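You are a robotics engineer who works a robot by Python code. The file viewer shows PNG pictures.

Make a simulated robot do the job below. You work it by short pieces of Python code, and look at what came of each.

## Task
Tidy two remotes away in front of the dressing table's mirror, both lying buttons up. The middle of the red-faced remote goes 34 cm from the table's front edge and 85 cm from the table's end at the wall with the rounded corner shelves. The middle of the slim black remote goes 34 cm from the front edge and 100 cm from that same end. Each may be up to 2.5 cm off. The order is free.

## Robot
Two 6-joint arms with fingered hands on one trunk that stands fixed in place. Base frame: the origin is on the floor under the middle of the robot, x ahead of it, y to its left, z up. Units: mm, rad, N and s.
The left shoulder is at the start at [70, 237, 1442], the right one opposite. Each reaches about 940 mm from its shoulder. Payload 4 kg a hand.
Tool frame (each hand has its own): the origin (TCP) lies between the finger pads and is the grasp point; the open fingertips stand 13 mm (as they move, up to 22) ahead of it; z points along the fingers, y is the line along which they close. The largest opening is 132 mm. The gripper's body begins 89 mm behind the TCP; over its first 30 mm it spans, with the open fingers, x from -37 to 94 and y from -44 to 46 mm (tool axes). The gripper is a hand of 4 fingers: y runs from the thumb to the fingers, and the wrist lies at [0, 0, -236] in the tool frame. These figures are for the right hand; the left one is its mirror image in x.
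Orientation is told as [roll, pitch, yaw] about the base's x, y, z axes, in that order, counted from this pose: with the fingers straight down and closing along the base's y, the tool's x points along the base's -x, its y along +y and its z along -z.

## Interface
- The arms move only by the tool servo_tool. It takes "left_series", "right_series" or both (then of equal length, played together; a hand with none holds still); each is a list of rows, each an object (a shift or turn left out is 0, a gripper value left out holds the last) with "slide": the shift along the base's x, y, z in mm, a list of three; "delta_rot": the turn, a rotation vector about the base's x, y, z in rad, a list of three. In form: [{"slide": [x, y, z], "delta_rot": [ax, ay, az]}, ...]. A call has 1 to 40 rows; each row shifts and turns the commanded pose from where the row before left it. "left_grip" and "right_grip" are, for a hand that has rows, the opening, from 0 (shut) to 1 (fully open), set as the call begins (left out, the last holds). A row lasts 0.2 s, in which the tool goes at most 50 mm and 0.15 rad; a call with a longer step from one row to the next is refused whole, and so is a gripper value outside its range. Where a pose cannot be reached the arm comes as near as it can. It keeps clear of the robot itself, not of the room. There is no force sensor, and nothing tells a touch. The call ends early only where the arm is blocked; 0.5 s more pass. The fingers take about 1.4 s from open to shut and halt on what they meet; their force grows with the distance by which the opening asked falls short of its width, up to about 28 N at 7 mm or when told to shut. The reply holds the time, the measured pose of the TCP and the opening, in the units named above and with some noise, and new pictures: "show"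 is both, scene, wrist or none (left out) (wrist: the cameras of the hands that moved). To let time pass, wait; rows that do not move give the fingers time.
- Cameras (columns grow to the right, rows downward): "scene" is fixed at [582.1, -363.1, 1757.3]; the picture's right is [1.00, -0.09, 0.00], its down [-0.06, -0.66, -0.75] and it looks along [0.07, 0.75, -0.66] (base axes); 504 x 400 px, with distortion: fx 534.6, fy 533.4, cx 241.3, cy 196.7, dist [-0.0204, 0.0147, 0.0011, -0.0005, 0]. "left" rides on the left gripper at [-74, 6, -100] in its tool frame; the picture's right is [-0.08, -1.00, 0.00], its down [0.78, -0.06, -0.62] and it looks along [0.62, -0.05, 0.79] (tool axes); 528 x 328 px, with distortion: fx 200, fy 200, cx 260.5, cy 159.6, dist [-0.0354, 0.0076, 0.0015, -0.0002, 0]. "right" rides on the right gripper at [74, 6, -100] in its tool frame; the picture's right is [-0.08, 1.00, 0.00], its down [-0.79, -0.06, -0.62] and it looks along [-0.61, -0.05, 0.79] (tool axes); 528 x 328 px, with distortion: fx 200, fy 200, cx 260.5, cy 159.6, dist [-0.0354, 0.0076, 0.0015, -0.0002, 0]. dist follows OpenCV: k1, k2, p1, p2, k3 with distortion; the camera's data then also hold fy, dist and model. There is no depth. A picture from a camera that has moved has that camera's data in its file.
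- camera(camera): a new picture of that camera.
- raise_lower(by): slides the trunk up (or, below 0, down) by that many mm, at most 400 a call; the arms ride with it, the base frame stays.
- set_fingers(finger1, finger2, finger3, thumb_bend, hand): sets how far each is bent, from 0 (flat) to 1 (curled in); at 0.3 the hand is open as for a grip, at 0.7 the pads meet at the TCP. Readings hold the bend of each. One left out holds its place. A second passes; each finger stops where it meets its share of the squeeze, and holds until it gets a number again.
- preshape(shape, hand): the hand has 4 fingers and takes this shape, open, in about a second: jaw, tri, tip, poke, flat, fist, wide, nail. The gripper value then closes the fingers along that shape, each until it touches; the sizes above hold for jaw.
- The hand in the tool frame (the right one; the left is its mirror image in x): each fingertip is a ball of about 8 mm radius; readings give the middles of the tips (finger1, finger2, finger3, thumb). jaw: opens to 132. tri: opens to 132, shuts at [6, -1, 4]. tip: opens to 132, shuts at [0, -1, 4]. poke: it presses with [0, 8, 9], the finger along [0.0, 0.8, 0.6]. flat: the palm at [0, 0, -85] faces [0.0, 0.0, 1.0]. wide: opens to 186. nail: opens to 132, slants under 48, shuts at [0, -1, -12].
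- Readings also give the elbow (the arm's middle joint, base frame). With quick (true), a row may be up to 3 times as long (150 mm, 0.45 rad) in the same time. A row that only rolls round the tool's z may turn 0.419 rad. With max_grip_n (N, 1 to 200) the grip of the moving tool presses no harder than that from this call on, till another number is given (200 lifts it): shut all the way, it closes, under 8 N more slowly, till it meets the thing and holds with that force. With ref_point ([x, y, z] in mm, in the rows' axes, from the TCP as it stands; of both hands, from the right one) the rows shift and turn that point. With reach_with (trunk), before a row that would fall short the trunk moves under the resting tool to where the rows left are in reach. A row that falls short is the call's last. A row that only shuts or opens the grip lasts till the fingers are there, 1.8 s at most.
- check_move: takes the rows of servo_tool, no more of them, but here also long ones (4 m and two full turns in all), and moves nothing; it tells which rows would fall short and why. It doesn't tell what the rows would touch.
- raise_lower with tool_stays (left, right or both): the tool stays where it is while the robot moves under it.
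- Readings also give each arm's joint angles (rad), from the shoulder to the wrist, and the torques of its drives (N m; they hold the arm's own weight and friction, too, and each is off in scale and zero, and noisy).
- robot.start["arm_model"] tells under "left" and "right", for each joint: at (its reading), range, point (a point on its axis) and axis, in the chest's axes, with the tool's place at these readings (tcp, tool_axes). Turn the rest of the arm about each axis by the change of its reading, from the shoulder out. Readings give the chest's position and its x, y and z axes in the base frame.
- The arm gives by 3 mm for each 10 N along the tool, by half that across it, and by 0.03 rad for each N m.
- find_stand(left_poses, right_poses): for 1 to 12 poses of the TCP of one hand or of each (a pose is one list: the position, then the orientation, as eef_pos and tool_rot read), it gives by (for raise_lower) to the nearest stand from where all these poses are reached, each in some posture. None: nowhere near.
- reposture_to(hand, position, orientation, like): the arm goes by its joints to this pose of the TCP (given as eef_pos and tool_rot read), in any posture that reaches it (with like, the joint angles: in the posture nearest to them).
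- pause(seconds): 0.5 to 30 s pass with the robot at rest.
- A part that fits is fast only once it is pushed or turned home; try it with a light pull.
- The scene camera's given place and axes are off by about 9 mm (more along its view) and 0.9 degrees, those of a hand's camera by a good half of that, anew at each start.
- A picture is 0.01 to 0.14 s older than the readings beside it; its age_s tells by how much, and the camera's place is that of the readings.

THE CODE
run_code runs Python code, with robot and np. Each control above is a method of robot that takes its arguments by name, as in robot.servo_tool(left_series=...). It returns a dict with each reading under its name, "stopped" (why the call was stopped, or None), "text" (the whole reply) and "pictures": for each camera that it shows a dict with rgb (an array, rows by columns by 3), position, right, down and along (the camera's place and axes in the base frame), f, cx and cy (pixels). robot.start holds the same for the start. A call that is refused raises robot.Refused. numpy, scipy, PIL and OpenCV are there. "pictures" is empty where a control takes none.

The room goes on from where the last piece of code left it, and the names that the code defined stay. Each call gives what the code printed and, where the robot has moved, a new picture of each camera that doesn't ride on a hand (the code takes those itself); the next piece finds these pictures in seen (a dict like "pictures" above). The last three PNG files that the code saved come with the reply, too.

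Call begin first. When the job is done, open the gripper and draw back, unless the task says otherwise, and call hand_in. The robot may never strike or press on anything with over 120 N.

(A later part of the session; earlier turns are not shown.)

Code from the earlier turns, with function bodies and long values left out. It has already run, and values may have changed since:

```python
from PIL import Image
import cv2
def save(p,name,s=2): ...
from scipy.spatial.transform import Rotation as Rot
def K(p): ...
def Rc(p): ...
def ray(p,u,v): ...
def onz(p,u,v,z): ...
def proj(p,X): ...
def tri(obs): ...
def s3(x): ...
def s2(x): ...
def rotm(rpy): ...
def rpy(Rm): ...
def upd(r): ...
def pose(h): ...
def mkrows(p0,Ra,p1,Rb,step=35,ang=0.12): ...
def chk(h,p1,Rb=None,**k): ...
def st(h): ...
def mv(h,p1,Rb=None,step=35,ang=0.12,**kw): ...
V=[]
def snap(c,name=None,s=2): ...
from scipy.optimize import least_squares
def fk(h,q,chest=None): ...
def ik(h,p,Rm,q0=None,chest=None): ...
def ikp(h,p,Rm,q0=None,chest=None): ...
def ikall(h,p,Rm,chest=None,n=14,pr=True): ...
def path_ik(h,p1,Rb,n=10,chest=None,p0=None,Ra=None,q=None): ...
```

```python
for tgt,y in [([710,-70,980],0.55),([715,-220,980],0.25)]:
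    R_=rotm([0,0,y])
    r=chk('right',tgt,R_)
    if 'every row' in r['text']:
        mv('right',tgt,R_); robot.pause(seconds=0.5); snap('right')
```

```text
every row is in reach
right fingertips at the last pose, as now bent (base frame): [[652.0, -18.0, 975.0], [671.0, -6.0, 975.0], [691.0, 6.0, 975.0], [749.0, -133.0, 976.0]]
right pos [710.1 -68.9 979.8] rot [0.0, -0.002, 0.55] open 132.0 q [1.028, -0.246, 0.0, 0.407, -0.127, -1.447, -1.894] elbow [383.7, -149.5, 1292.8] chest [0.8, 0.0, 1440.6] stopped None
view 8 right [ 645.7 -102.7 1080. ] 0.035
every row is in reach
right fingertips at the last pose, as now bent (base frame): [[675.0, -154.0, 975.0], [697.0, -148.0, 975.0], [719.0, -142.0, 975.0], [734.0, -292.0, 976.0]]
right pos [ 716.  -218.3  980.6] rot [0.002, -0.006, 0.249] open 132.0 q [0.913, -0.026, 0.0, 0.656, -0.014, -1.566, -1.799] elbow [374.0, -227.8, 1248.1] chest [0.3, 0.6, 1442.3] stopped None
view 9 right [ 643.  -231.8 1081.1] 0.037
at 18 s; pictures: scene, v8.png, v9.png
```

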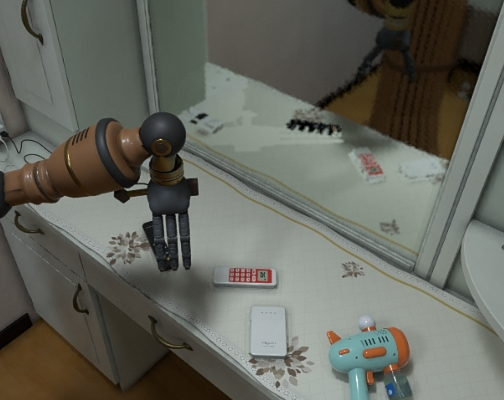

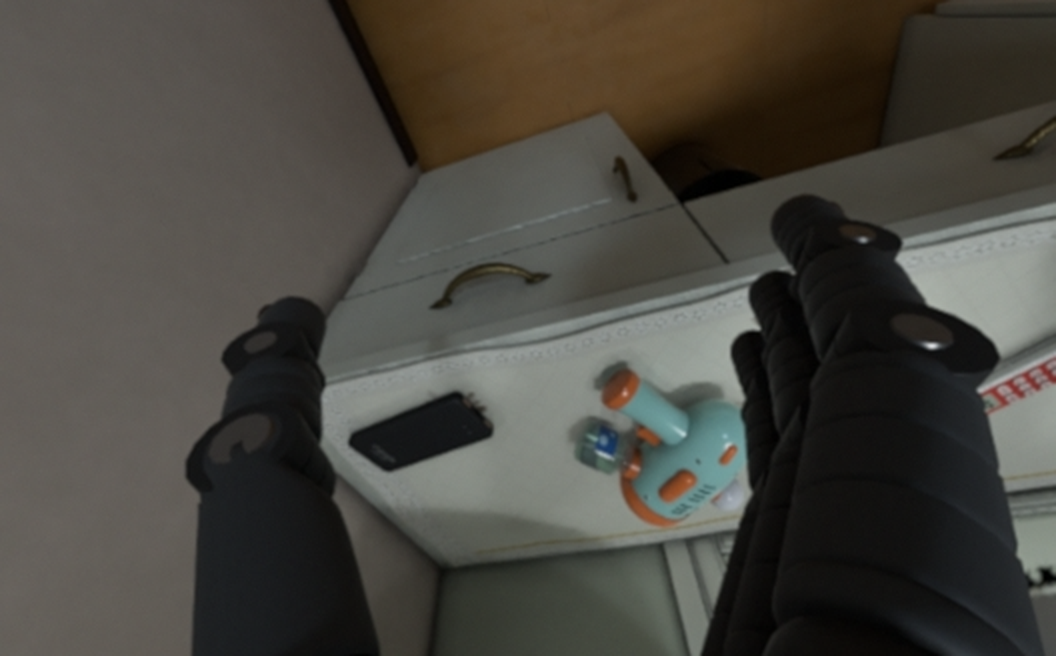

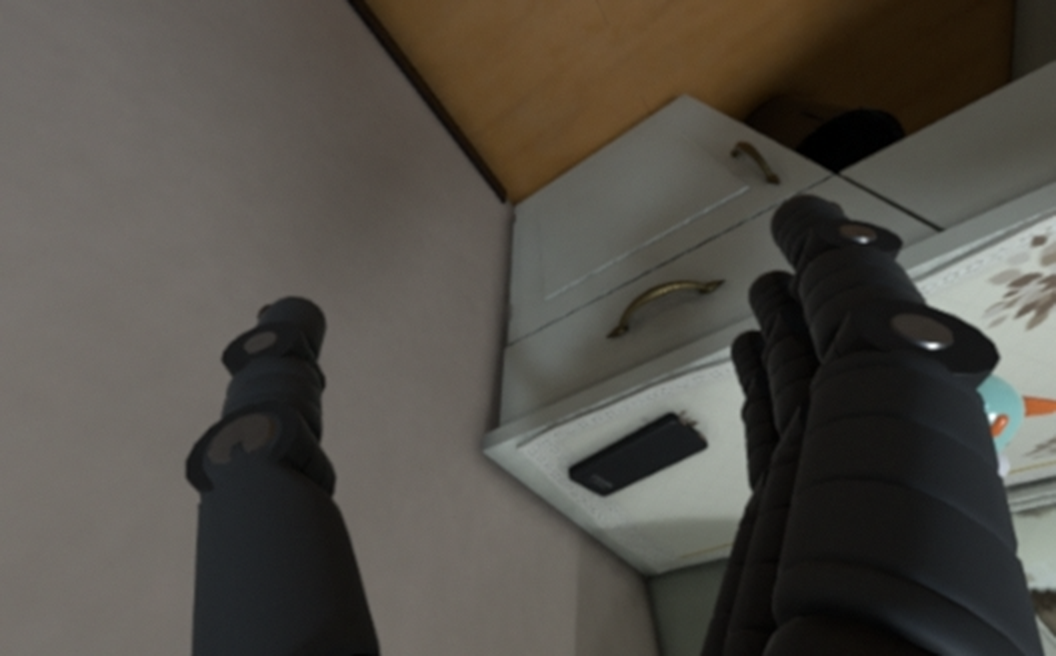

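```python
OBS={
'corner':{2:(564,381),6:(470,388),7:(579,433),9:(483,451),5:(100,478)},
'backc':{6:(668,499),8:(442,569),9:(646,577)},
'orange':{0:(508,776),3:(386,135),4:(553,217),5:(689,130)},
'sflower':{0:(1059,809),5:(537,456),6:(1000,290)},
'ball':{0:(1101,968),2:(1010,298),4:(79,334),5:(379,477),7:(1042,130)},
'cabfl':{2:(688,54),6:(632,57),7:(596,11),8:(608,113),9:(685,95)},
'hA':{2:(647,271),6:(557,279),7:(609,291),8:(431,307),9:(608,337)},
'hB':{2:(735,200),6:(632,209),7:(639,186),8:(551,276),9:(724,281)},
'lcd':{0:(787,827),4:(351,308),5:(548,349)},
'seam':{2:(900,105),6:(768,112),8:(727,263),9:(941,230)},
'plug':{1:(99,339),3:(551,478),4:(1030,255)},
'wplug':{0:(100,563),3:(605,466)},
'whitebtn':{0:(416,466),3:(386,467),4:(827,393)},
}
def o2(i,uv): 
    f=s3 if V[i]['cam']=='scene' else s2
    return f(uv[0]),f(uv[1])
for k,o in OBS.items():
    X,res=tri([(V[i],*o2(i,uv)) for i,uv in o.items()]); print(k,X,res)
def corrected(p,c):
    q=dict(p); Rm=Rc(p); q['position']=p['position']+Rm@c[:3]; Rn=Rm@Rot.from_rotvec(c[3:]).as_matrix()
    q['right'],q['down'],q['along']=Rn.T; return q
cams=['scene','left','right']
def BA(OBS,plane=(),sig=0.8):
    names=list(OBS); X0=[tri([(V[i],*o2(i,uv)) for i,uv in OBS[k].items()])[0] for k in names]
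    nv=len(V)
    def views(x):
        return [corrected(corrected(p,x[6*cams.index(p['cam']):][:6]),x[18+6*i:][:6]) for i,p in enumerate(V)]
    def f(x):
        W=views(x); X=x[18+6*nv:-1].reshape(-1,3); r=[]
        for k,Xk in zip(names,X):
            for i,uv in OBS[k].items(): r+=list((proj(W[i],Xk)[0]-o2(i,uv))/sig)
            if k in plane: r.append((Xk[2]-x[-1])/1.0)
        r+=list(x[0:3]/6)+list(x[3:6]/0.01)
        for j in(6,12): r+=list(x[j:j+3]/3.5)+list(x[j+3:j+6]/0.006)
        for i,p in enumerate(V):
            c=x[18+6*i:][:6]; s=0.05 if p['cam']=='scene' else 1
            r+=list(c[:3]/(0.7*s))+list(c[3:]/(0.002*s))
        r.append((x[-1]-850)/100)
        return np.array(r)
    s=least_squares(f,np.r_[np.zeros(18+6*nv),np.ravel(X0),850],loss='soft_l1',f_scale=2,x_scale='jac')
    W=views(s.x); X=dict(zip(names,s.x[18+6*nv:-1].reshape(-1,3)))
    for j,c in enumerate(cams): print(c,s.x[6*j:][:3],np.degrees(s.x[6*j+3:][:3]))
    for k in names: print(k,X[k],{i:np.round(proj(W[i],X[k])[0]-o2(i,uv),1).tolist() for i,uv in OBS[k].items()})
    print('plane',s.x[-1])
    return W,X,s.x
W,X,xs=BA(OBS,plane=('corner','backc','sflower'))
```

```text
corner [1067.2 -204.1  800.7] [array([-0.5,  0.1]), array([0.5, 1. ]), array([ 1.2, -0.5]), array([ 0.1, -0.2]), array([-1.3, -1. ])]
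backc [1396.2  127.2  809.6] [array([-1.1, -0.1]), array([1.3, 1. ]), array([-0.3, -0.5])]
orange [495.8 500.1 813.9] [array([ 2.3, -1.5]), array([ 0.7, -3.5]), array([ 1.1, -1.8]), array([ 2.7, -1.7])]
sflower [919.2 443.4 809.7] [array([ 0. , -5.8]), array([-1.7,  1.1]), array([-5.9, -3.7])]
ball [894.  256.6 869.9] [array([ 0.8, -7.9]), array([-6.2, -2.8]), array([-4.1, -0. ]), array([-0.3,  1.5]), array([-7.2, -2.8])]
cabfl [730.1 157.2  84.4] [array([-0.2, -0.6]), array([-0.4, -0.2]), array([-0.6, -1.4]), array([-0.5,  1.4]), array([0.1, 0.9])]
hA [947.4 -68.8 701. ] [array([0.2, 0.1]), array([-0.5,  0.2]), array([-0.7, -1. ]), array([0.6, 1.4]), array([-0.5, -0. ])]
hB [842.1  32.5 707.4] [array([-0., -0.]), array([ 0.2, -0.3]), array([-0.9, -1.1]), array([-0.1,  1.2]), array([-0.6,  0.5])]
lcd [706.9 427.4 822. ] [array([ 1.9, -3.6]), array([-0.8, -3.1]), array([-0.3, -1.5])]
seam [720.1 132.8 784.8] [array([ 0.6, -0.7]), array([-0.8,  0.3]), array([0.5, 1. ]), array([-0.6, -0.4])]
plug [185.3 835.1 824.5] [array([0.6, 0.3]), array([-0. , -1.1]), array([1.3, 1.2])]
wplug [114.8 802.3 806.8] [array([ 0. , -0.9]), array([ 0.3, -0.9])]
whitebtn [398.2 879.2 839.2] [array([-1.4, -0.6]), array([-0.4, -1.5]), array([-0.5,  0.9])]
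scene [-0.4 -2.4  1.3] [ 0.4  0.1 -0.4]
left [ 2.   1.3 -7. ] [ 0.2 -0.3  0.6]
right [-1.  -2.4  5.9] [-0.  -0.4 -0.6]
corner [1056.9 -206.7  804. ] {2: [0.1, -0.0], 6: [0.2, 0.4], 7: [-0.1, 0.8], 9: [0.5, 0.0], 5: [-0.5, -0.6]}
backc [1391.5  123.4  804.4] {6: [-0.7, 0.2], 8: [0.7, 0.0], 9: [-0.1, -0.0]}
orange [494.2 495.9 828.8] {0: [-0.1, 0.1], 3: [0.1, -0.1], 4: [-0.1, 0.0], 5: [0.2, 0.1]}
sflower [923.6 447.3 804.8] {0: [0.3, 0.1], 5: [0.4, -0.2], 6: [-0.2, -0.3]}
ball [892.6 253.  869.5] {0: [-0.4, 0.0], 2: [-0.8, -0.1], 4: [-0.3, 0.4], 5: [0.3, 0.5], 7: [0.1, -0.4]}
cabfl [730.9 146.6  67. ] {2: [-0.3, -0.4], 6: [0.1, -0.2], 7: [0.3, 0.2], 8: [-0.2, -0.0], 9: [0.2, 0.2]}
hA [947.4 -73.8 695.7] {2: [0.5, 0.4], 6: [-0.1, 0.0], 7: [-0.2, -0.0], 8: [0.2, -0.1], 9: [-0.4, -0.1]}
hB [842.6  27.2 699.9] {2: [0.3, 0.3], 6: [0.8, -0.5], 7: [-0.3, -0.0], 8: [-0.4, -0.2], 9: [-0.3, 0.3]}
lcd [705.3 427.3 829.7] {0: [0.3, -0.5], 4: [0.1, -0.5], 5: [-0.1, 0.0]}
seam [721.2 127.7 775.8] {2: [0.8, 0.1], 6: [-0.3, 0.5], 8: [-0.0, -0.2], 9: [-0.2, -0.3]}
plug [166.  875.5 801.1] {1: [-0.0, 0.2], 3: [-0.2, -0.6], 4: [0.1, 0.1]}
wplug [117.3 805.2 811.8] {0: [-0.0, 0.3], 3: [-0.1, 0.2]}
whitebtn [396.2 936.4 809.3] {0: [-0.1, -0.1], 3: [0.2, -0.3], 4: [-0.1, 0.3]}
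plane 804.4164525842037
at 18 s; pictures: none, as the robot has not moved
```

```python
ZT=804.4; C0=X['corner'][:2].copy(); TH=np.radians(44.6)
def axes(): return np.array([-np.sin(TH),np.cos(TH)]),np.array([np.cos(TH),np.sin(TH)])
def T2B(a,d,z=None):
    e,n=axes(); return np.r_[C0+a*e+d*n,ZT if z is None else z]
def B2T(Xb):
    e,n=axes(); v=np.array(Xb)[:2]-C0; return np.array([v@e,v@n])
def ortho(p,a0=1500,a1=-60,d0=520,d1=-60,s=1.0,z=None,grid=True):
    e,n=axes(); A,D=np.meshgrid(a0-np.arange(int((a0-a1)*s))/s,d0-np.arange(int((d0-d1)*s))/s)
    Pw=np.dstack([C0[0]+A*e[0]+D*n[0],C0[1]+A*e[1]+D*n[1],np.full(A.shape,ZT if z is None else z)])
    Xc=(Pw-p['position'])@Rc(p); ok=Xc[...,2]>10; x=Xc[...,0]/Xc[...,2]; y=Xc[...,1]/Xc[...,2]; r2=x*x+y*y
    k1,k2,p1,p2,_=p['dist']; g=1+k1*r2+k2*r2*r2
    u=p['f']*(x*g+2*p1*x*y+p2*(r2+2*x*x))+p['cx']; v=p['fy']*(y*g+p1*(r2+2*y*y)+2*p2*x*y)+p['cy']
    u[~ok]=-99
    im=cv2.remap(p['rgb'],u.astype('f4'),v.astype('f4'),cv2.INTER_CUBIC)
    if grid:
        f=lambda a,d:(int(round((a0-a)*s)),int(round((d0-d)*s)))
        for a in range(0,1600,100):
            for d in range(0,500,100): cv2.drawMarker(im,f(a,d),(0,80,255),cv2.MARKER_CROSS,8,1)
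            cv2.putText(im,str(a),f(a,d1+5),0,0.4,(255,255,0),1)
        for a in (850,1000): cv2.circle(im,f(a,340),int(25*s),(0,200,0),1)
    return im
Image.fromarray(np.vstack([ortho(W[i]) for i in (0,4)])).save('o1.png')
Image.fromarray(np.vstack([ortho(W[i]) for i in (3,5)])).save('o2.png')
Image.fromarray(np.vstack([ortho(W[i]) for i in (6,8)])).save('o3.png')
```

```text
at 18 s; pictures: o1.png, o2.png, o3.png
```

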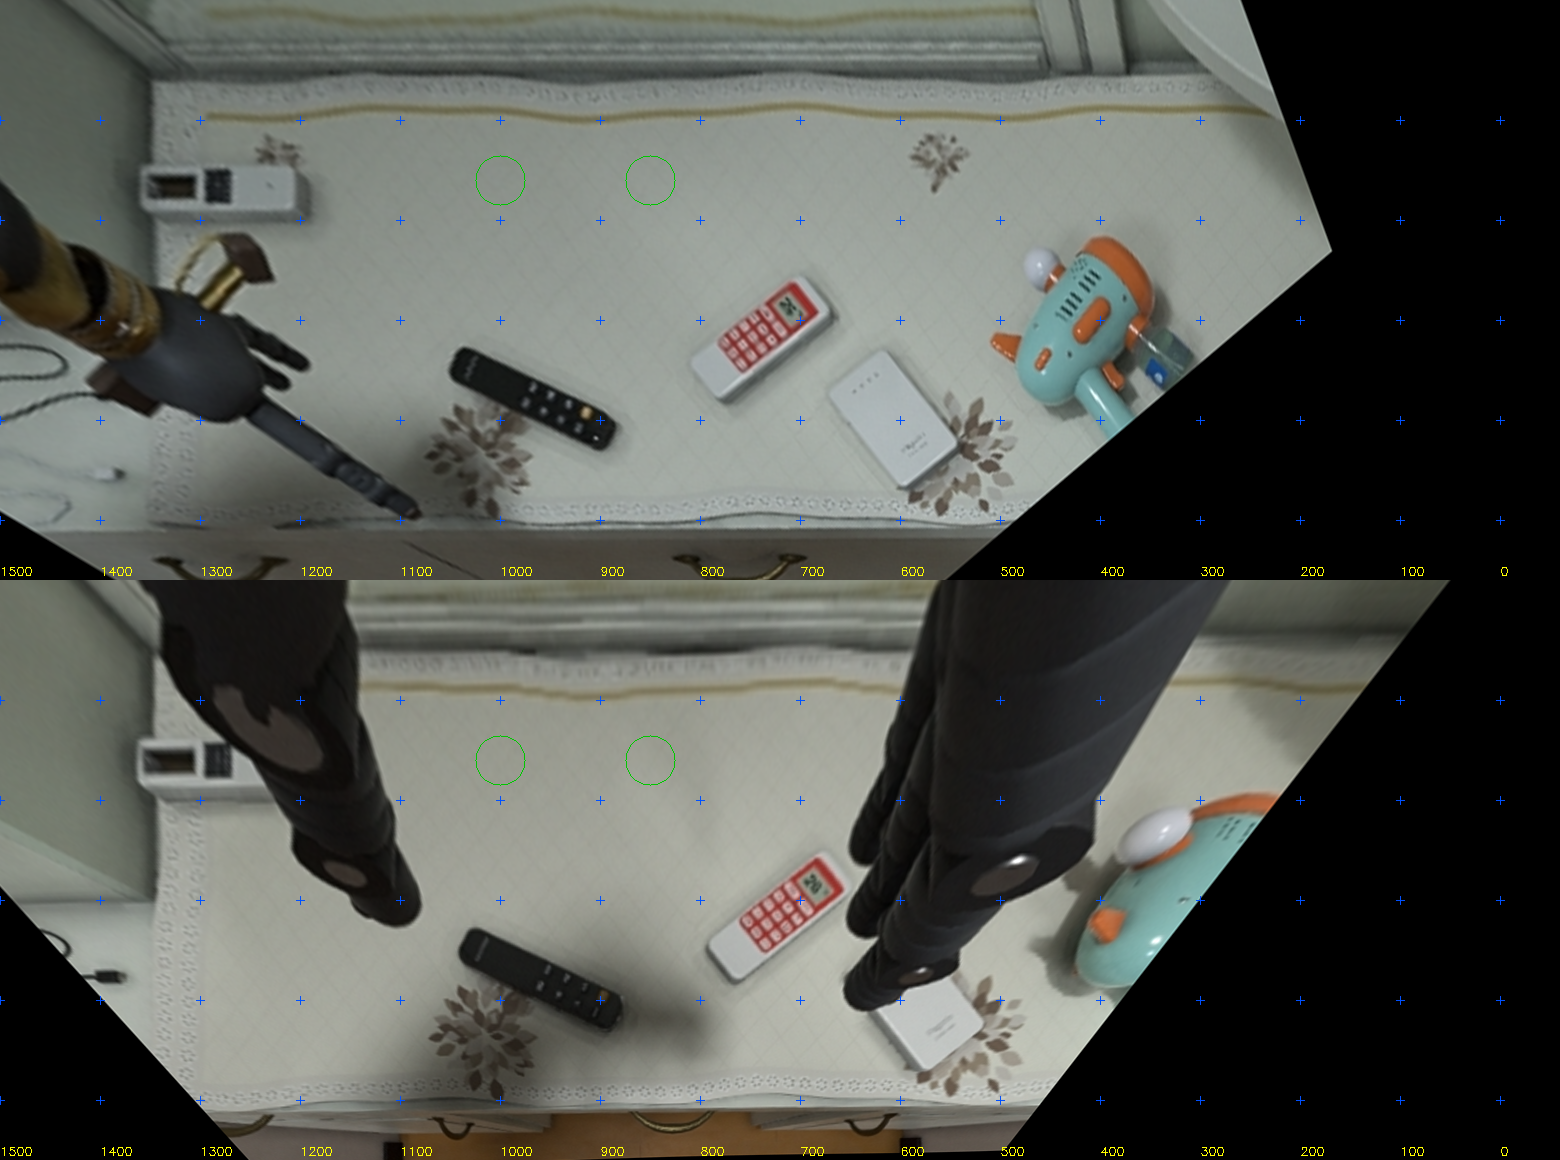

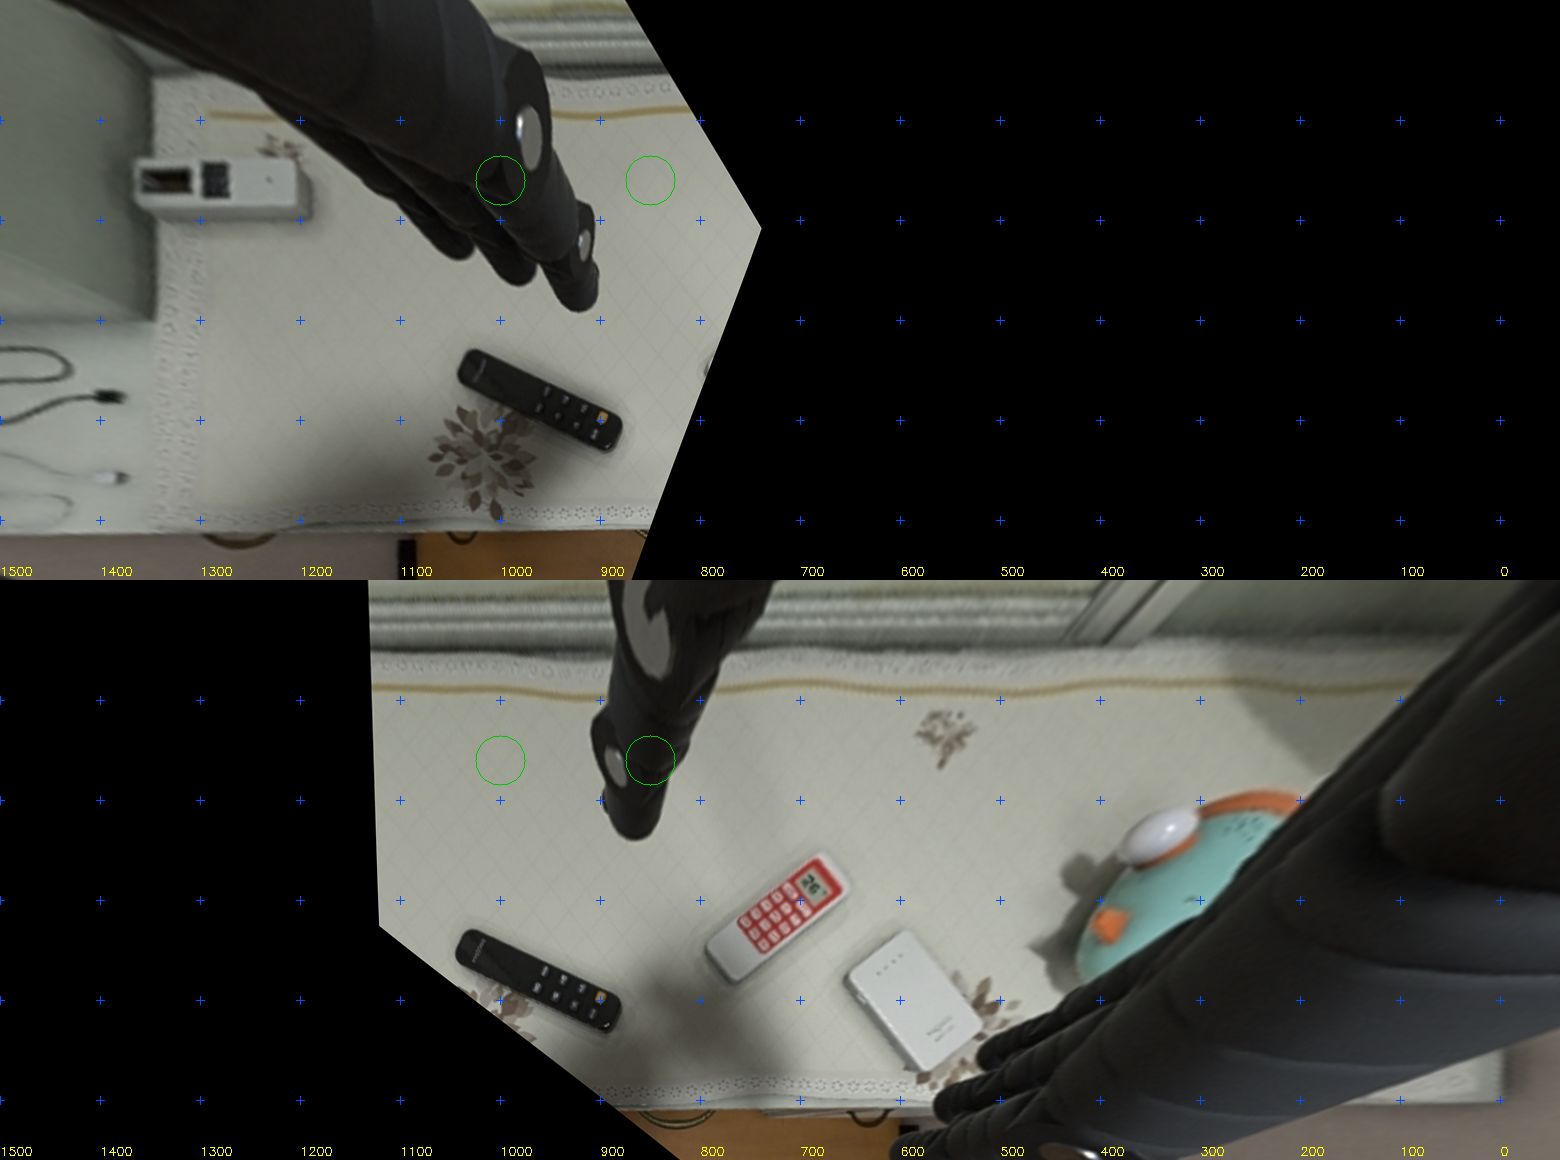

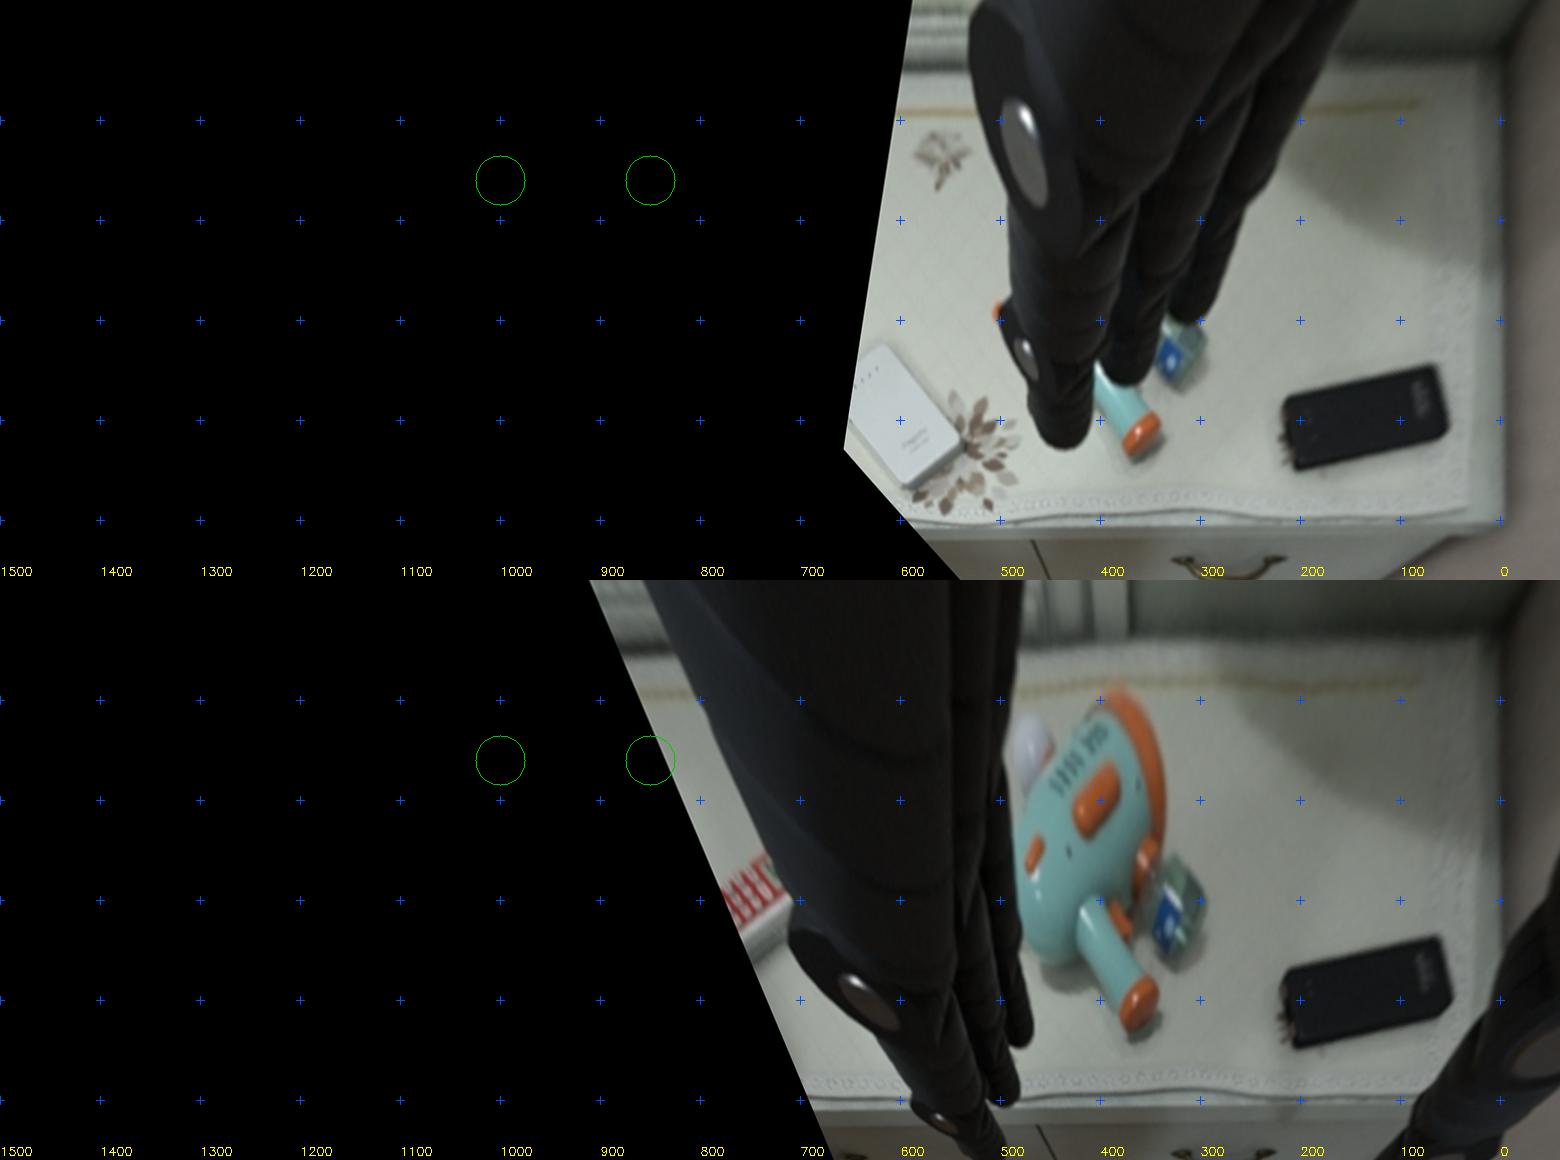

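```python
def gray(im): return cv2.cvtColor(im,cv2.COLOR_RGB2GRAY).astype('f4')
def match(W,a,d,ref,others,h=18,srch=12,z=None,s=3):
    T=gray(ortho(W[ref],a+h,a-h,d+h,d-h,s,z,False)); out={}
    def px(i,aa,dd):
        uv=proj(W[i],T2B(aa,dd,z))[0]; k=3 if V[i]['cam']=='scene' else 2
        return tuple((uv+.5)*k-.5)
    out[ref]=px(ref,a,d); info={}
    for i in others:
        I=gray(ortho(W[i],a+h+srch,a-h-srch,d+h+srch,d-h-srch,s,z,False))
        m=cv2.matchTemplate(I,T,cv2.TM_CCOEFF_NORMED); _,mx,_,loc=cv2.minMaxLoc(m)
        da,dd=srch-loc[0]/s,srch-loc[1]/s; info[i]=(round(mx,2),round(da,1),round(dd,1))
        if mx>0.7: out[i]=px(i,a+da,d+dd)
    print(a,d,info); return out
PL=['corner','backc']
OBS.pop('sflower',None)
for nm,(a,d,ref,oth,h) in {'fl1':(1045,65,3,[0,1,4],20),'fl2':(1005,30,3,[0,1,4],20),'fl3':(1020,92,3,[0,1,4],16),'fl4':(985,60,3,[0,1,4],18),
   'sf':(558,362,5,[0,6],34),'fr1':(508,75,6,[0,2,4],20),'fr2':(535,28,6,[0,2,4],20),'fr3':(520,108,6,[0,2,4],16),'fw':(1220,372,3,[0],16),'ye':(1290,403,3,[0],16),'ye2':(85,416,6,[8,9],16)}.items():
    o=match(W,a,d,ref,oth,h)
    if len(o)>1: OBS[nm]=o; PL.append(nm)
OBS['lcd']=match(W,700,196,5,[0,4],22,z=829)
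OBS['redk']=match(W,750,158,5,[0,4],22,z=829)
OBS['blk']=match(W,930,106,5,[0,3,4],16,z=826)
OBS['pbt']=match(W,580,72,6,[0,4,5],14,z=822)
OBS['whitebtn']=match(W,1280,330,3,[0],22,z=826)
W,X,xs=BA(OBS,plane=PL,sig=0.5)
```

```text
1045 65 {0: (0.76, 3.3, 2.0), 1: (0.74, 0.0, 1.3), 4: (0.94, -0.7, 0.3)}
1005 30 {0: (0.53, 3.3, 2.3), 1: (0.44, -0.7, 1.0), 4: (0.89, -0.7, 0.3)}
1020 92 {0: (0.94, 3.0, 1.3), 1: (0.72, 0.0, 0.7), 4: (0.98, -0.7, 0.0)}
985 60 {0: (0.85, 4.0, 1.7), 1: (0.38, 2.0, 0.3), 4: (0.9, -0.3, 0.0)}
558 362 {0: (0.95, 6.7, -3.7), 6: (0.96, 3.0, -1.7)}
508 75 {0: (0.97, 4.3, -1.0), 2: (1.0, 1.0, 1.0), 4: (0.83, -5.0, 0.0)}
535 28 {0: (0.97, 4.3, -0.7), 2: (1.0, 1.3, 1.0), 4: (0.97, -4.3, -0.3)}
520 108 {0: (0.98, 4.3, -1.3), 2: (1.0, 1.0, 1.0), 4: (0.98, -4.0, 0.7)}
1220 372 {0: (0.82, 1.0, -3.7)}
1290 403 {0: (0.93, 1.0, -1.7)}
85 416 {8: (0.81, -1.7, 4.0), 9: (0.8, 1.7, 6.0)}
700 196 {0: (0.93, -1.0, -0.7), 4: (0.97, -1.3, 1.0)}
750 158 {0: (0.9, -0.3, -0.3), 4: (0.96, -1.0, 0.7)}
930 106 {0: (0.98, 2.3, 1.3), 3: (0.95, -0.3, 0.7), 4: (0.98, -1.0, 0.3)}
580 72 {0: (0.9, 4.3, -0.7), 4: (0.95, -0.7, 0.7), 5: (0.94, -0.3, 0.3)}
1280 330 {0: (0.99, 1.3, 0.0)}
scene [ 0.9 -0.6 -1.8] [ 0.5  0.1 -0.6]
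left [ 3.3  1.3 -5.9] [ 0.2 -0.4  0.6]
right [-1.1 -2.1  6. ] [ 0.  -0.4 -0.7]
corner [1055.5 -206.5  805.3] {2: [0.1, -0.1], 6: [-0.0, 0.3], 7: [-0.1, 0.8], 9: [0.6, 0.1], 5: [-0.4, -0.4]}
backc [1386.2  122.   806.4] {6: [-0.9, 0.0], 8: [0.5, 0.1], 9: [0.2, 0.1]}
orange [495.3 498.1 823.2] {0: [-0.2, 0.2], 3: [-0.1, 0.1], 4: [-0.3, 0.1], 5: [0.1, -0.1]}
ball [893.3 252.8 868.6] {0: [-1.8, -0.2], 2: [-1.4, -0.0], 4: [-0.3, 0.6], 5: [0.4, 0.6], 7: [-0.1, -0.2]}
cabfl [730.5 145.4  68.4] {2: [-0.3, -0.3], 6: [-0.1, -0.2], 7: [0.3, 0.2], 8: [-0.2, 0.0], 9: [0.4, 0.2]}
hA [947.  -74.1 696.4] {2: [0.6, 0.4], 6: [-0.2, 0.0], 7: [-0.1, -0.1], 8: [0.1, -0.1], 9: [-0.3, -0.1]}
hB [842.3  26.7 700.4] {2: [0.3, 0.3], 6: [0.5, -0.5], 7: [-0.2, -0.1], 8: [-0.5, -0.2], 9: [-0.2, 0.3]}
lcd [708.2 429.8 825.2] {5: [-0.1, 0.1], 0: [0.1, -0.1], 4: [0.1, -0.2]}
seam [721.4 128.7 774.3] {2: [0.8, 0.0], 6: [-0.3, 0.5], 8: [0.0, -0.0], 9: [-0.2, -0.4]}
plug [170.8 868.2 805.3] {1: [-0.0, 0.1], 3: [-0.2, -0.4], 4: [0.1, 0.1]}
wplug [117.5 805.4 809.3] {0: [-0.0, 0.0], 3: [-0.0, 0.0]}
whitebtn [393.6 934.7 826.1] {3: [0.0, 0.0], 0: [0.0, 0.0]}
fl1 [370.6 581.9 806.4] {3: [-0.2, 0.1], 0: [-0.1, -0.0], 1: [0.1, 0.1], 4: [0.0, 0.1]}
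fl2 [373.5 529.1 806.6] {3: [-0.1, 0.0], 4: [0.0, -0.1]}
fl3 [406.7 582.6 806.5] {3: [-0.0, -0.0], 0: [-0.3, -0.1], 1: [0.0, -0.1], 4: [0.0, 0.0]}
fl4 [408.3 535.8 806.5] {3: [-0.0, 0.0], 0: [-0.2, 0.0], 4: [-0.1, 0.1]}
sf [917.8 443.5 806.7] {5: [0.0, -0.1], 0: [0.1, 0.1], 6: [0.1, 0.0]}
fr1 [752.6 205.9 807.1] {6: [-0.0, 0.0], 0: [0.3, 0.1], 2: [0.1, -0.0], 4: [0.2, -0.2]}
fr2 [700.4 192.5 806.9] {6: [0.1, -0.1], 0: [0.2, 0.1], 2: [-0.1, -0.0], 4: [0.1, -0.1]}
fr3 [767.8 238.1 806.6] {6: [0.1, 0.0], 0: [0.4, -0.0], 2: [0.1, -0.0], 4: [0.1, -0.3]}
fw [464.5 917.1 806.7] {3: [0.4, -0.1], 0: [0.4, -0.2]}
ye [438.2 989.  806.6] {3: [0.1, 0.0], 0: [0.2, -0.0]}
ye2 [1289.5  146.   806.8] {6: [0.3, 0.0], 8: [0.2, -0.1], 9: [-0.4, -0.1]}
redk [645.3 439.  825.3] {5: [-0.1, 0.1], 0: [0.0, -0.0], 4: [0.1, -0.1]}
blk [480.1 530.4 825.1] {5: [-0.0, 0.1], 0: [-0.2, 0.1], 3: [-0.0, -0.1], 4: [0.1, 0.1]}
pbt [700.6 257.2 822. ] {6: [0.1, -0.1], 0: [0.3, -0.0], 4: [-0.1, -0.0], 5: [0.0, -0.1]}
plane 806.5537915465795
at 18 s; pictures: none, as the robot has not moved
```

```python
ZT=806.5
def overlay(p,pts,s=3,rad=None,box=None):
    im=cv2.resize(p['rgb'],None,fx=s,fy=s,interpolation=cv2.INTER_CUBIC)
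    im=(255*(im/255.)**0.6).astype('u1')
    for Xp in pts:
        uv=(proj(p,Xp)[0]+.5)*s-.5
        r=3 if rad is None else int(s*p['f']*rad/np.linalg.norm(Xp-p['position']))
        cv2.circle(im,(int(uv[0]),int(uv[1])),r,(255,0,0),1)
    return im if box is None else im[box[1]:box[3],box[0]:box[2]]
tips=np.array([[-23,74,5],[0,74,5],[23,74,5],[0,-76,4.]])
def tipsW(p): return [p['tcp']+p['Rt']@t for t in tips]
a=overlay(W[4],tipsW(V[4]),3,8,(250,250,1300,600)); b=overlay(V[4],tipsW(V[4]),3,8,(250,250,1300,600))
c=overlay(W[0],tipsW(V[1]),6,8,(400,1080,1450,1560))
Image.fromarray(np.vstack([a,b,c])).save('o1.png')
def edge_im(i,a0,a1): 
    im=ortho(W[i],a0,a1,25,-35,3,grid=False)
    for d in (10,0,-10,-20):
        for x in range(0,im.shape[1],60): cv2.line(im,(x,int((25-d)*3)),(x+6,int((25-d)*3)),(255,0,0) if d==0 else (0,0,255),1)
    return im
Image.fromarray(np.vstack([edge_im(3,1400,900),edge_im(4,1300,800),edge_im(4,900,400),edge_im(5,1000,500),edge_im(0,1000,500),edge_im(6,480,-20),edge_im(7,480,-20)])).save('o2.png')
Image.fromarray(np.vstack([ortho(W[i],1100,600,260,40,3,z=825,grid=False) for i in (5,4)])).save('o3.png')
```

```text
at 18 s; pictures: o1.png, o2.png, o3.png
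```

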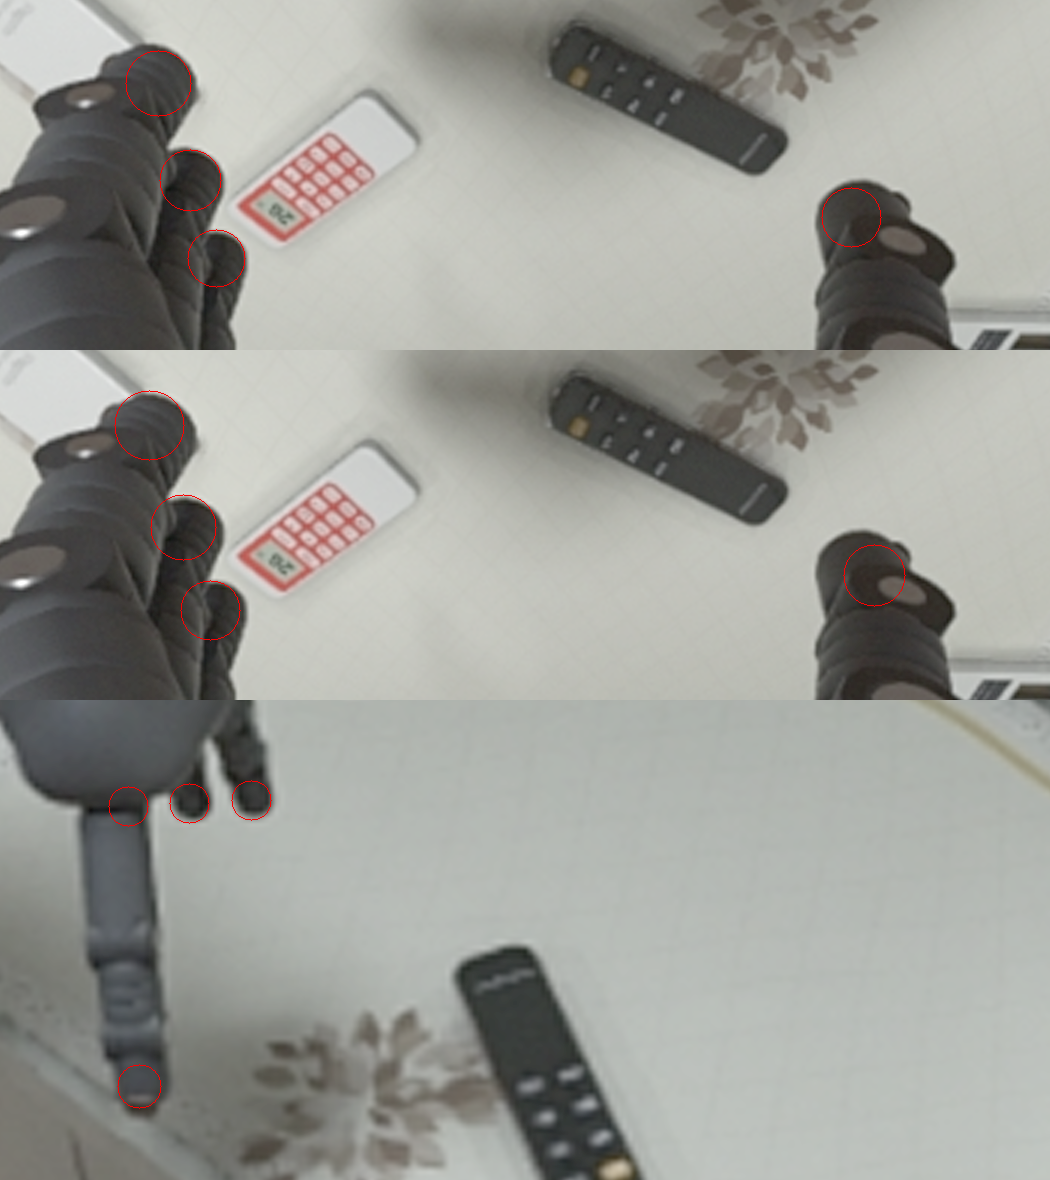

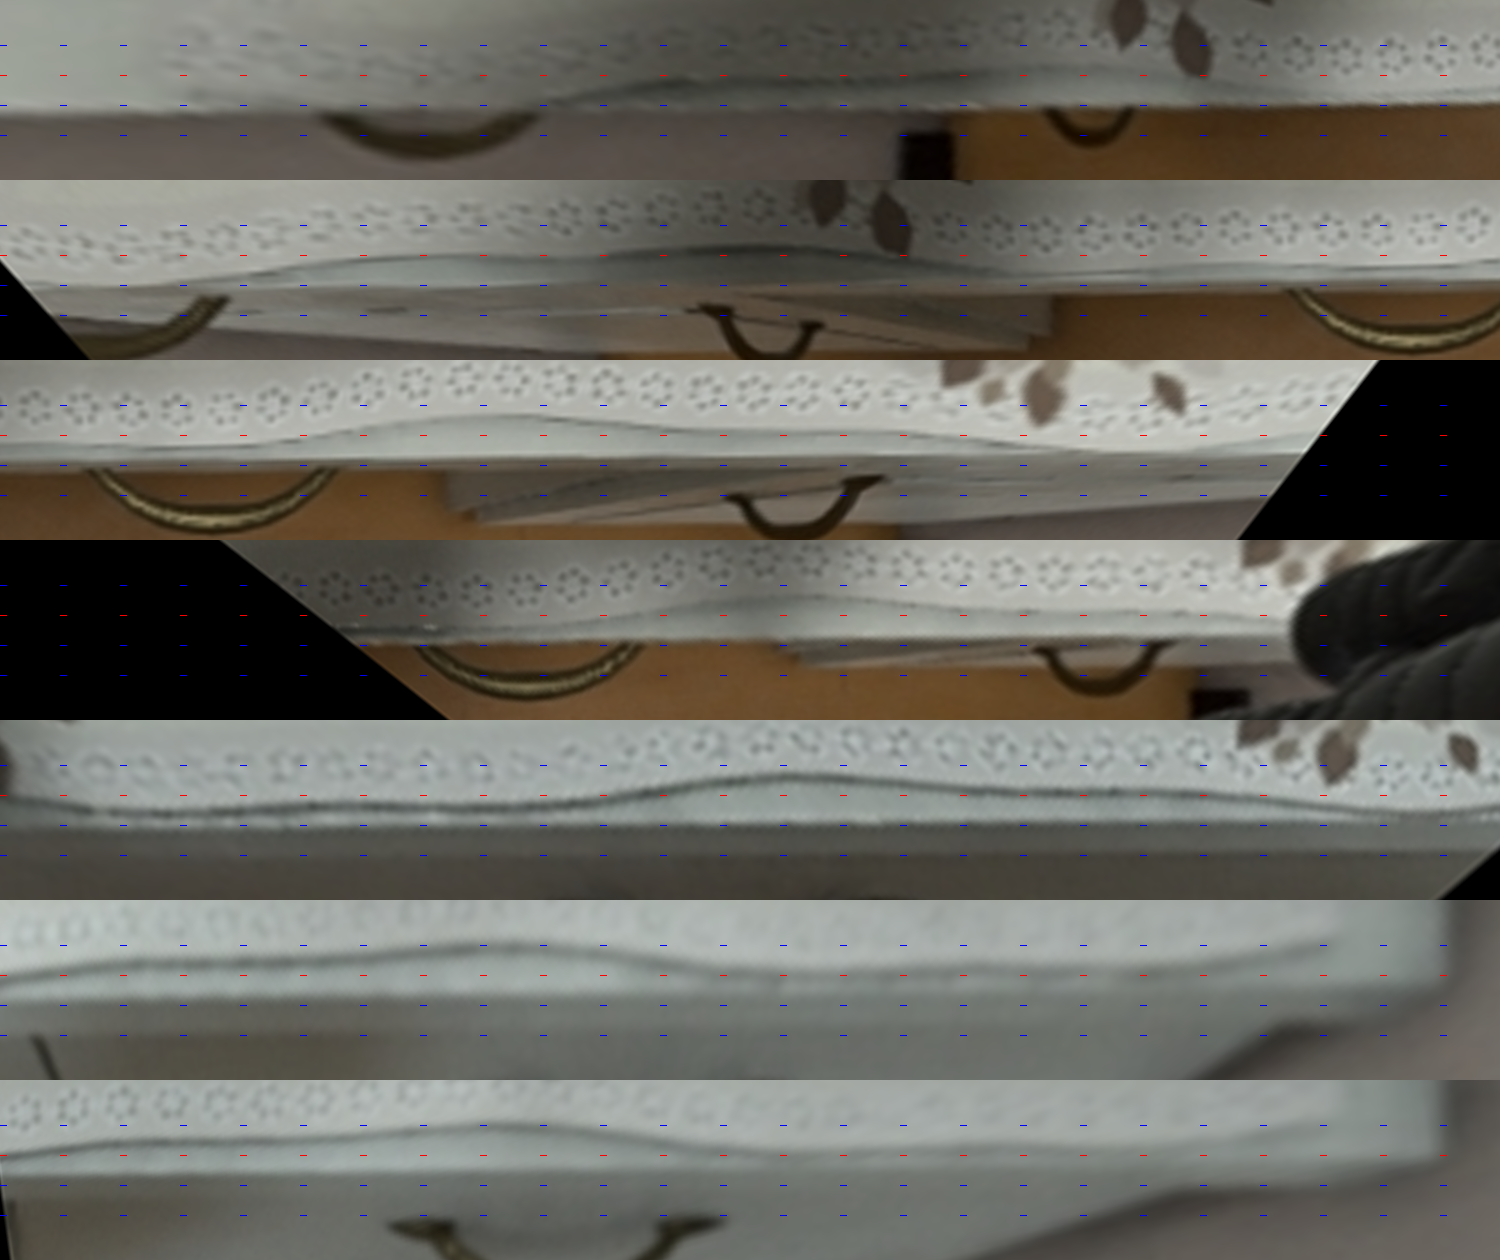

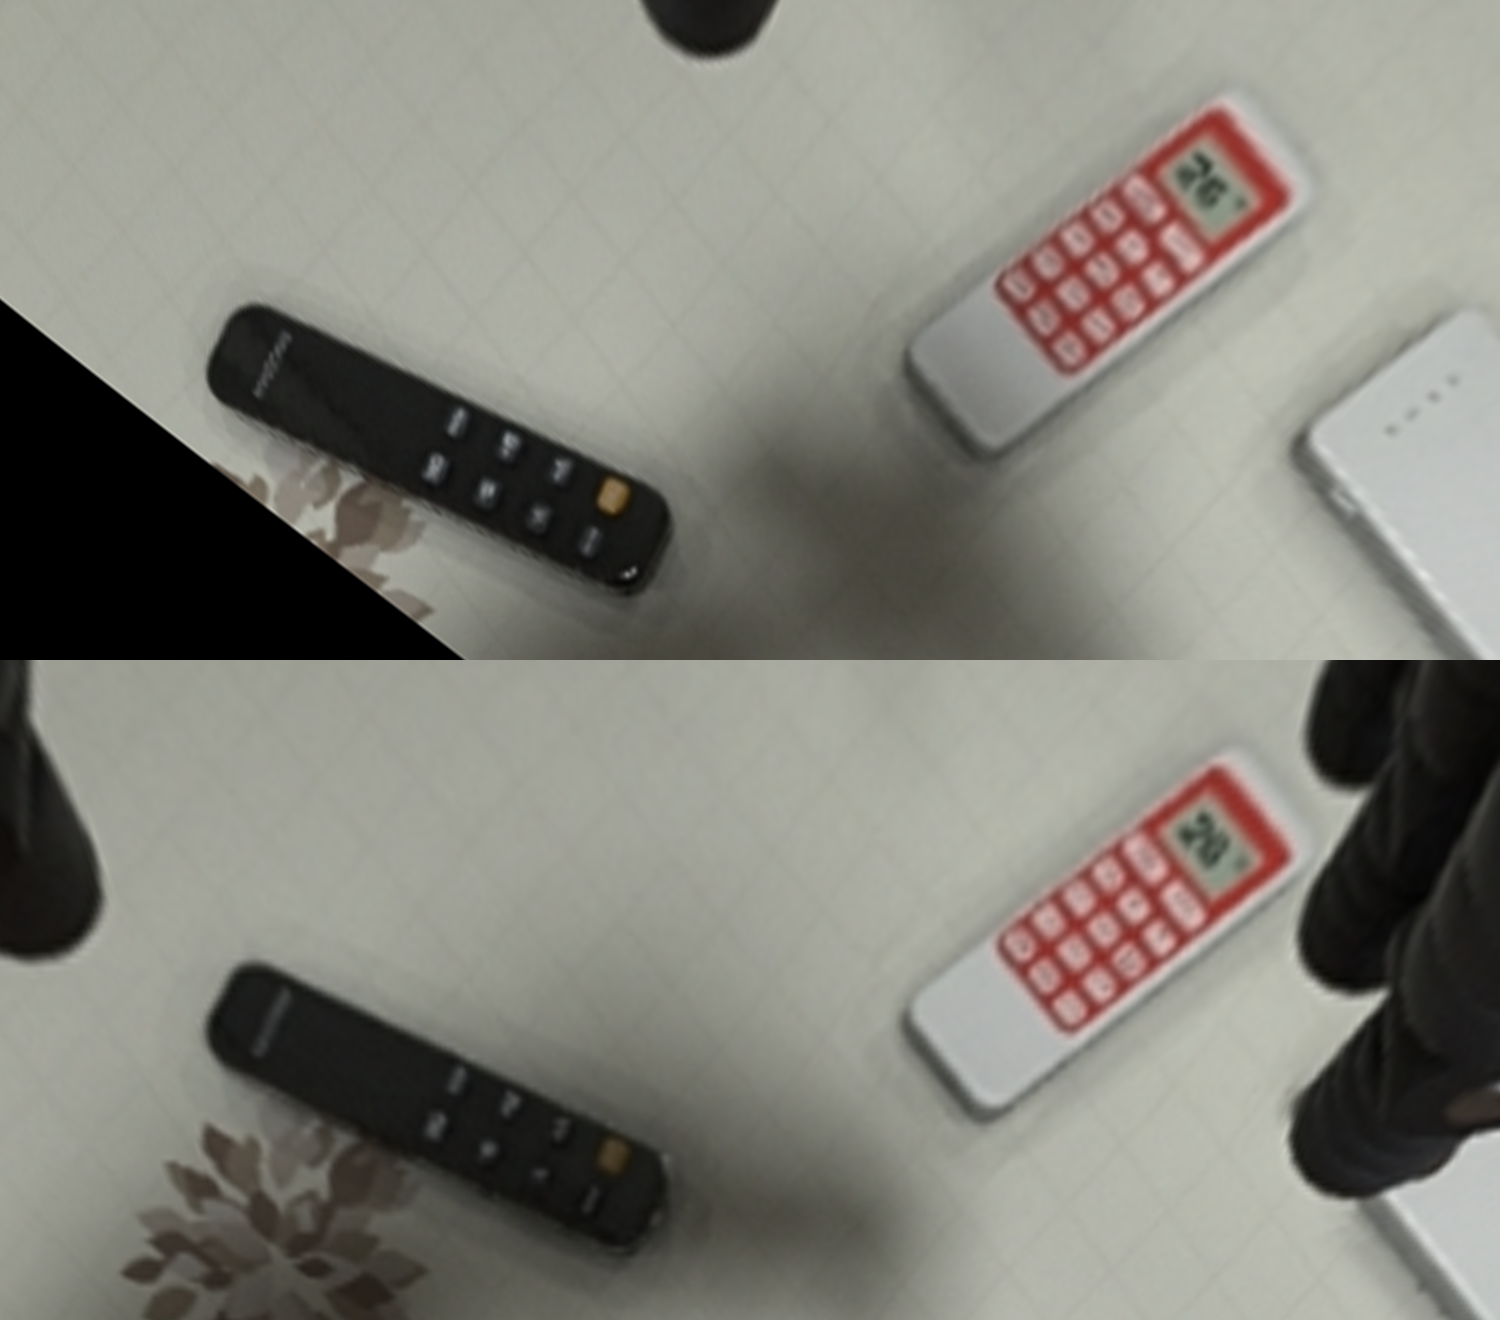

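```python
BLK=T2B(954,110.7); RED=T2B(730.7,169.7)
e,n=axes()
hb=-144*e-72*n; hb=np.arctan2(hb[1],hb[0]); hr=-109*e+89*n; hr=np.arctan2(hr[1],hr[0])
C0=T2B(-1,-3.2)[:2]; TH=np.radians(45.0)
TR=T2B(850,340); TB=T2B(1000,340)
print(BLK,np.degrees(hb),RED,np.degrees(hr),TR,TB,C0)
def grip_R(head,tilt):
    # camera on the side opposite to heading; fingers lean toward heading
    return Rot.from_euler('z',head).as_matrix()@Rot.from_euler('y',-tilt).as_matrix()@rotm([0,0,-np.pi])
def dirv(h): return np.array([np.cos(h),np.sin(h),0])
print(grip_R(0,0.2))
qs=[1.0,0.5,0,0.6,0.5,-1.6,-1.0]
for ch in (1250,1180,1120,1060):
  for tl in (8,12,16):
    out=[]
    for T_ in (TR,TB):
        for dz in (26,70):
            q,er=ik('left',T_-15*dirv(TH)+[0,0,dz],grip_R(TH,np.radians(tl)),qs,ch); out.append('e%.0f q4=%.2f q6=%.2f elz=%.0f'%(er,q[3],q[5],fk('left',q,ch)[2][3][2]))
    print(ch,tl,out)
```

```text
[465.9 550.3 806.5] -71.965051177078 [664.7 432.8 806.5] -6.167888897914144 [694.7 631.8 806.5] [588.6 737.9 806.5] [1055.3 -209.6]
[[ 1.   0.   0.2]
 [ 0.  -1.   0. ]
 [ 0.2  0.  -1. ]]
1250 8 ['e11 q4=0.18 q6=-1.24 elz=1157', 'e3 q4=0.18 q6=-1.32 elz=1179', 'e0 q4=0.40 q6=-1.35 elz=1122', 'e0 q4=0.59 q6=-1.50 elz=1116']
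1250 12 ['e0 q4=0.24 q6=-1.22 elz=1144', 'e0 q4=0.53 q6=-1.42 elz=1120', 'e0 q4=0.65 q6=-1.37 elz=1088', 'e0 q4=0.76 q6=-1.49 elz=1094']
1250 16 ['e0 q4=0.58 q6=-1.31 elz=1089', 'e0 q4=0.71 q6=-1.44 elz=1090', 'e0 q4=0.80 q6=-1.35 elz=1070', 'e0 q4=0.90 q6=-1.45 elz=1080']
1180 8 ['e0 q4=0.26 q6=-1.40 elz=1109', 'e0 q4=0.45 q6=-1.56 elz=1099', 'e0 q4=0.65 q6=-1.56 elz=1050', 'e0 q4=0.72 q6=-1.66 elz=1061']
1180 12 ['e0 q4=0.60 q6=-1.50 elz=1051', 'e0 q4=0.68 q6=-1.60 elz=1060', 'e0 q4=0.81 q6=-1.54 elz=1030', 'e0 q4=0.87 q6=-1.64 elz=1042']
1180 16 ['e0 q4=0.77 q6=-1.50 elz=1024', 'e0 q4=0.83 q6=-1.60 elz=1035', 'e0 q4=0.94 q6=-1.50 elz=1017', 'e0 q4=0.99 q6=-1.59 elz=1030']
1120 8 ['e0 q4=0.48 q6=-1.60 elz=1042', 'e0 q4=0.51 q6=-1.68 elz=1058', 'e0 q4=0.73 q6=-1.69 elz=1006', 'e0 q4=0.75 q6=-1.77 elz=1023']
1120 12 ['e0 q4=0.69 q6=-1.63 elz=1005', 'e0 q4=0.72 q6=-1.71 elz=1023', 'e0 q4=0.88 q6=-1.67 elz=988', 'e0 q4=0.90 q6=-1.75 elz=1004']
1120 16 ['e0 q4=0.84 q6=-1.63 elz=981', 'e0 q4=0.86 q6=-1.71 elz=998', 'e0 q4=1.00 q6=-1.63 elz=976', 'e0 q4=1.02 q6=-1.71 elz=991']
1060 8 ['e0 q4=0.51 q6=-1.70 elz=1006', 'e0 q4=0.48 q6=-1.75 elz=1034', 'e0 q4=0.76 q6=-1.80 elz=970', 'e0 q4=0.74 q6=-1.87 elz=994']
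1060 12 ['e0 q4=0.72 q6=-1.74 elz=970', 'e0 q4=0.70 q6=-1.79 elz=995', 'e0 q4=0.90 q6=-1.78 elz=951', 'e0 q4=0.89 q6=-1.85 elz=972']
1060 16 ['e0 q4=0.87 q6=-1.73 elz=946', 'e0 q4=0.85 q6=-1.80 elz=969', 'e0 q4=1.02 q6=-1.74 elz=938', 'e0 q4=1.01 q6=-1.82 elz=957']
at 18 s; pictures: none, as the robot has not moved
```

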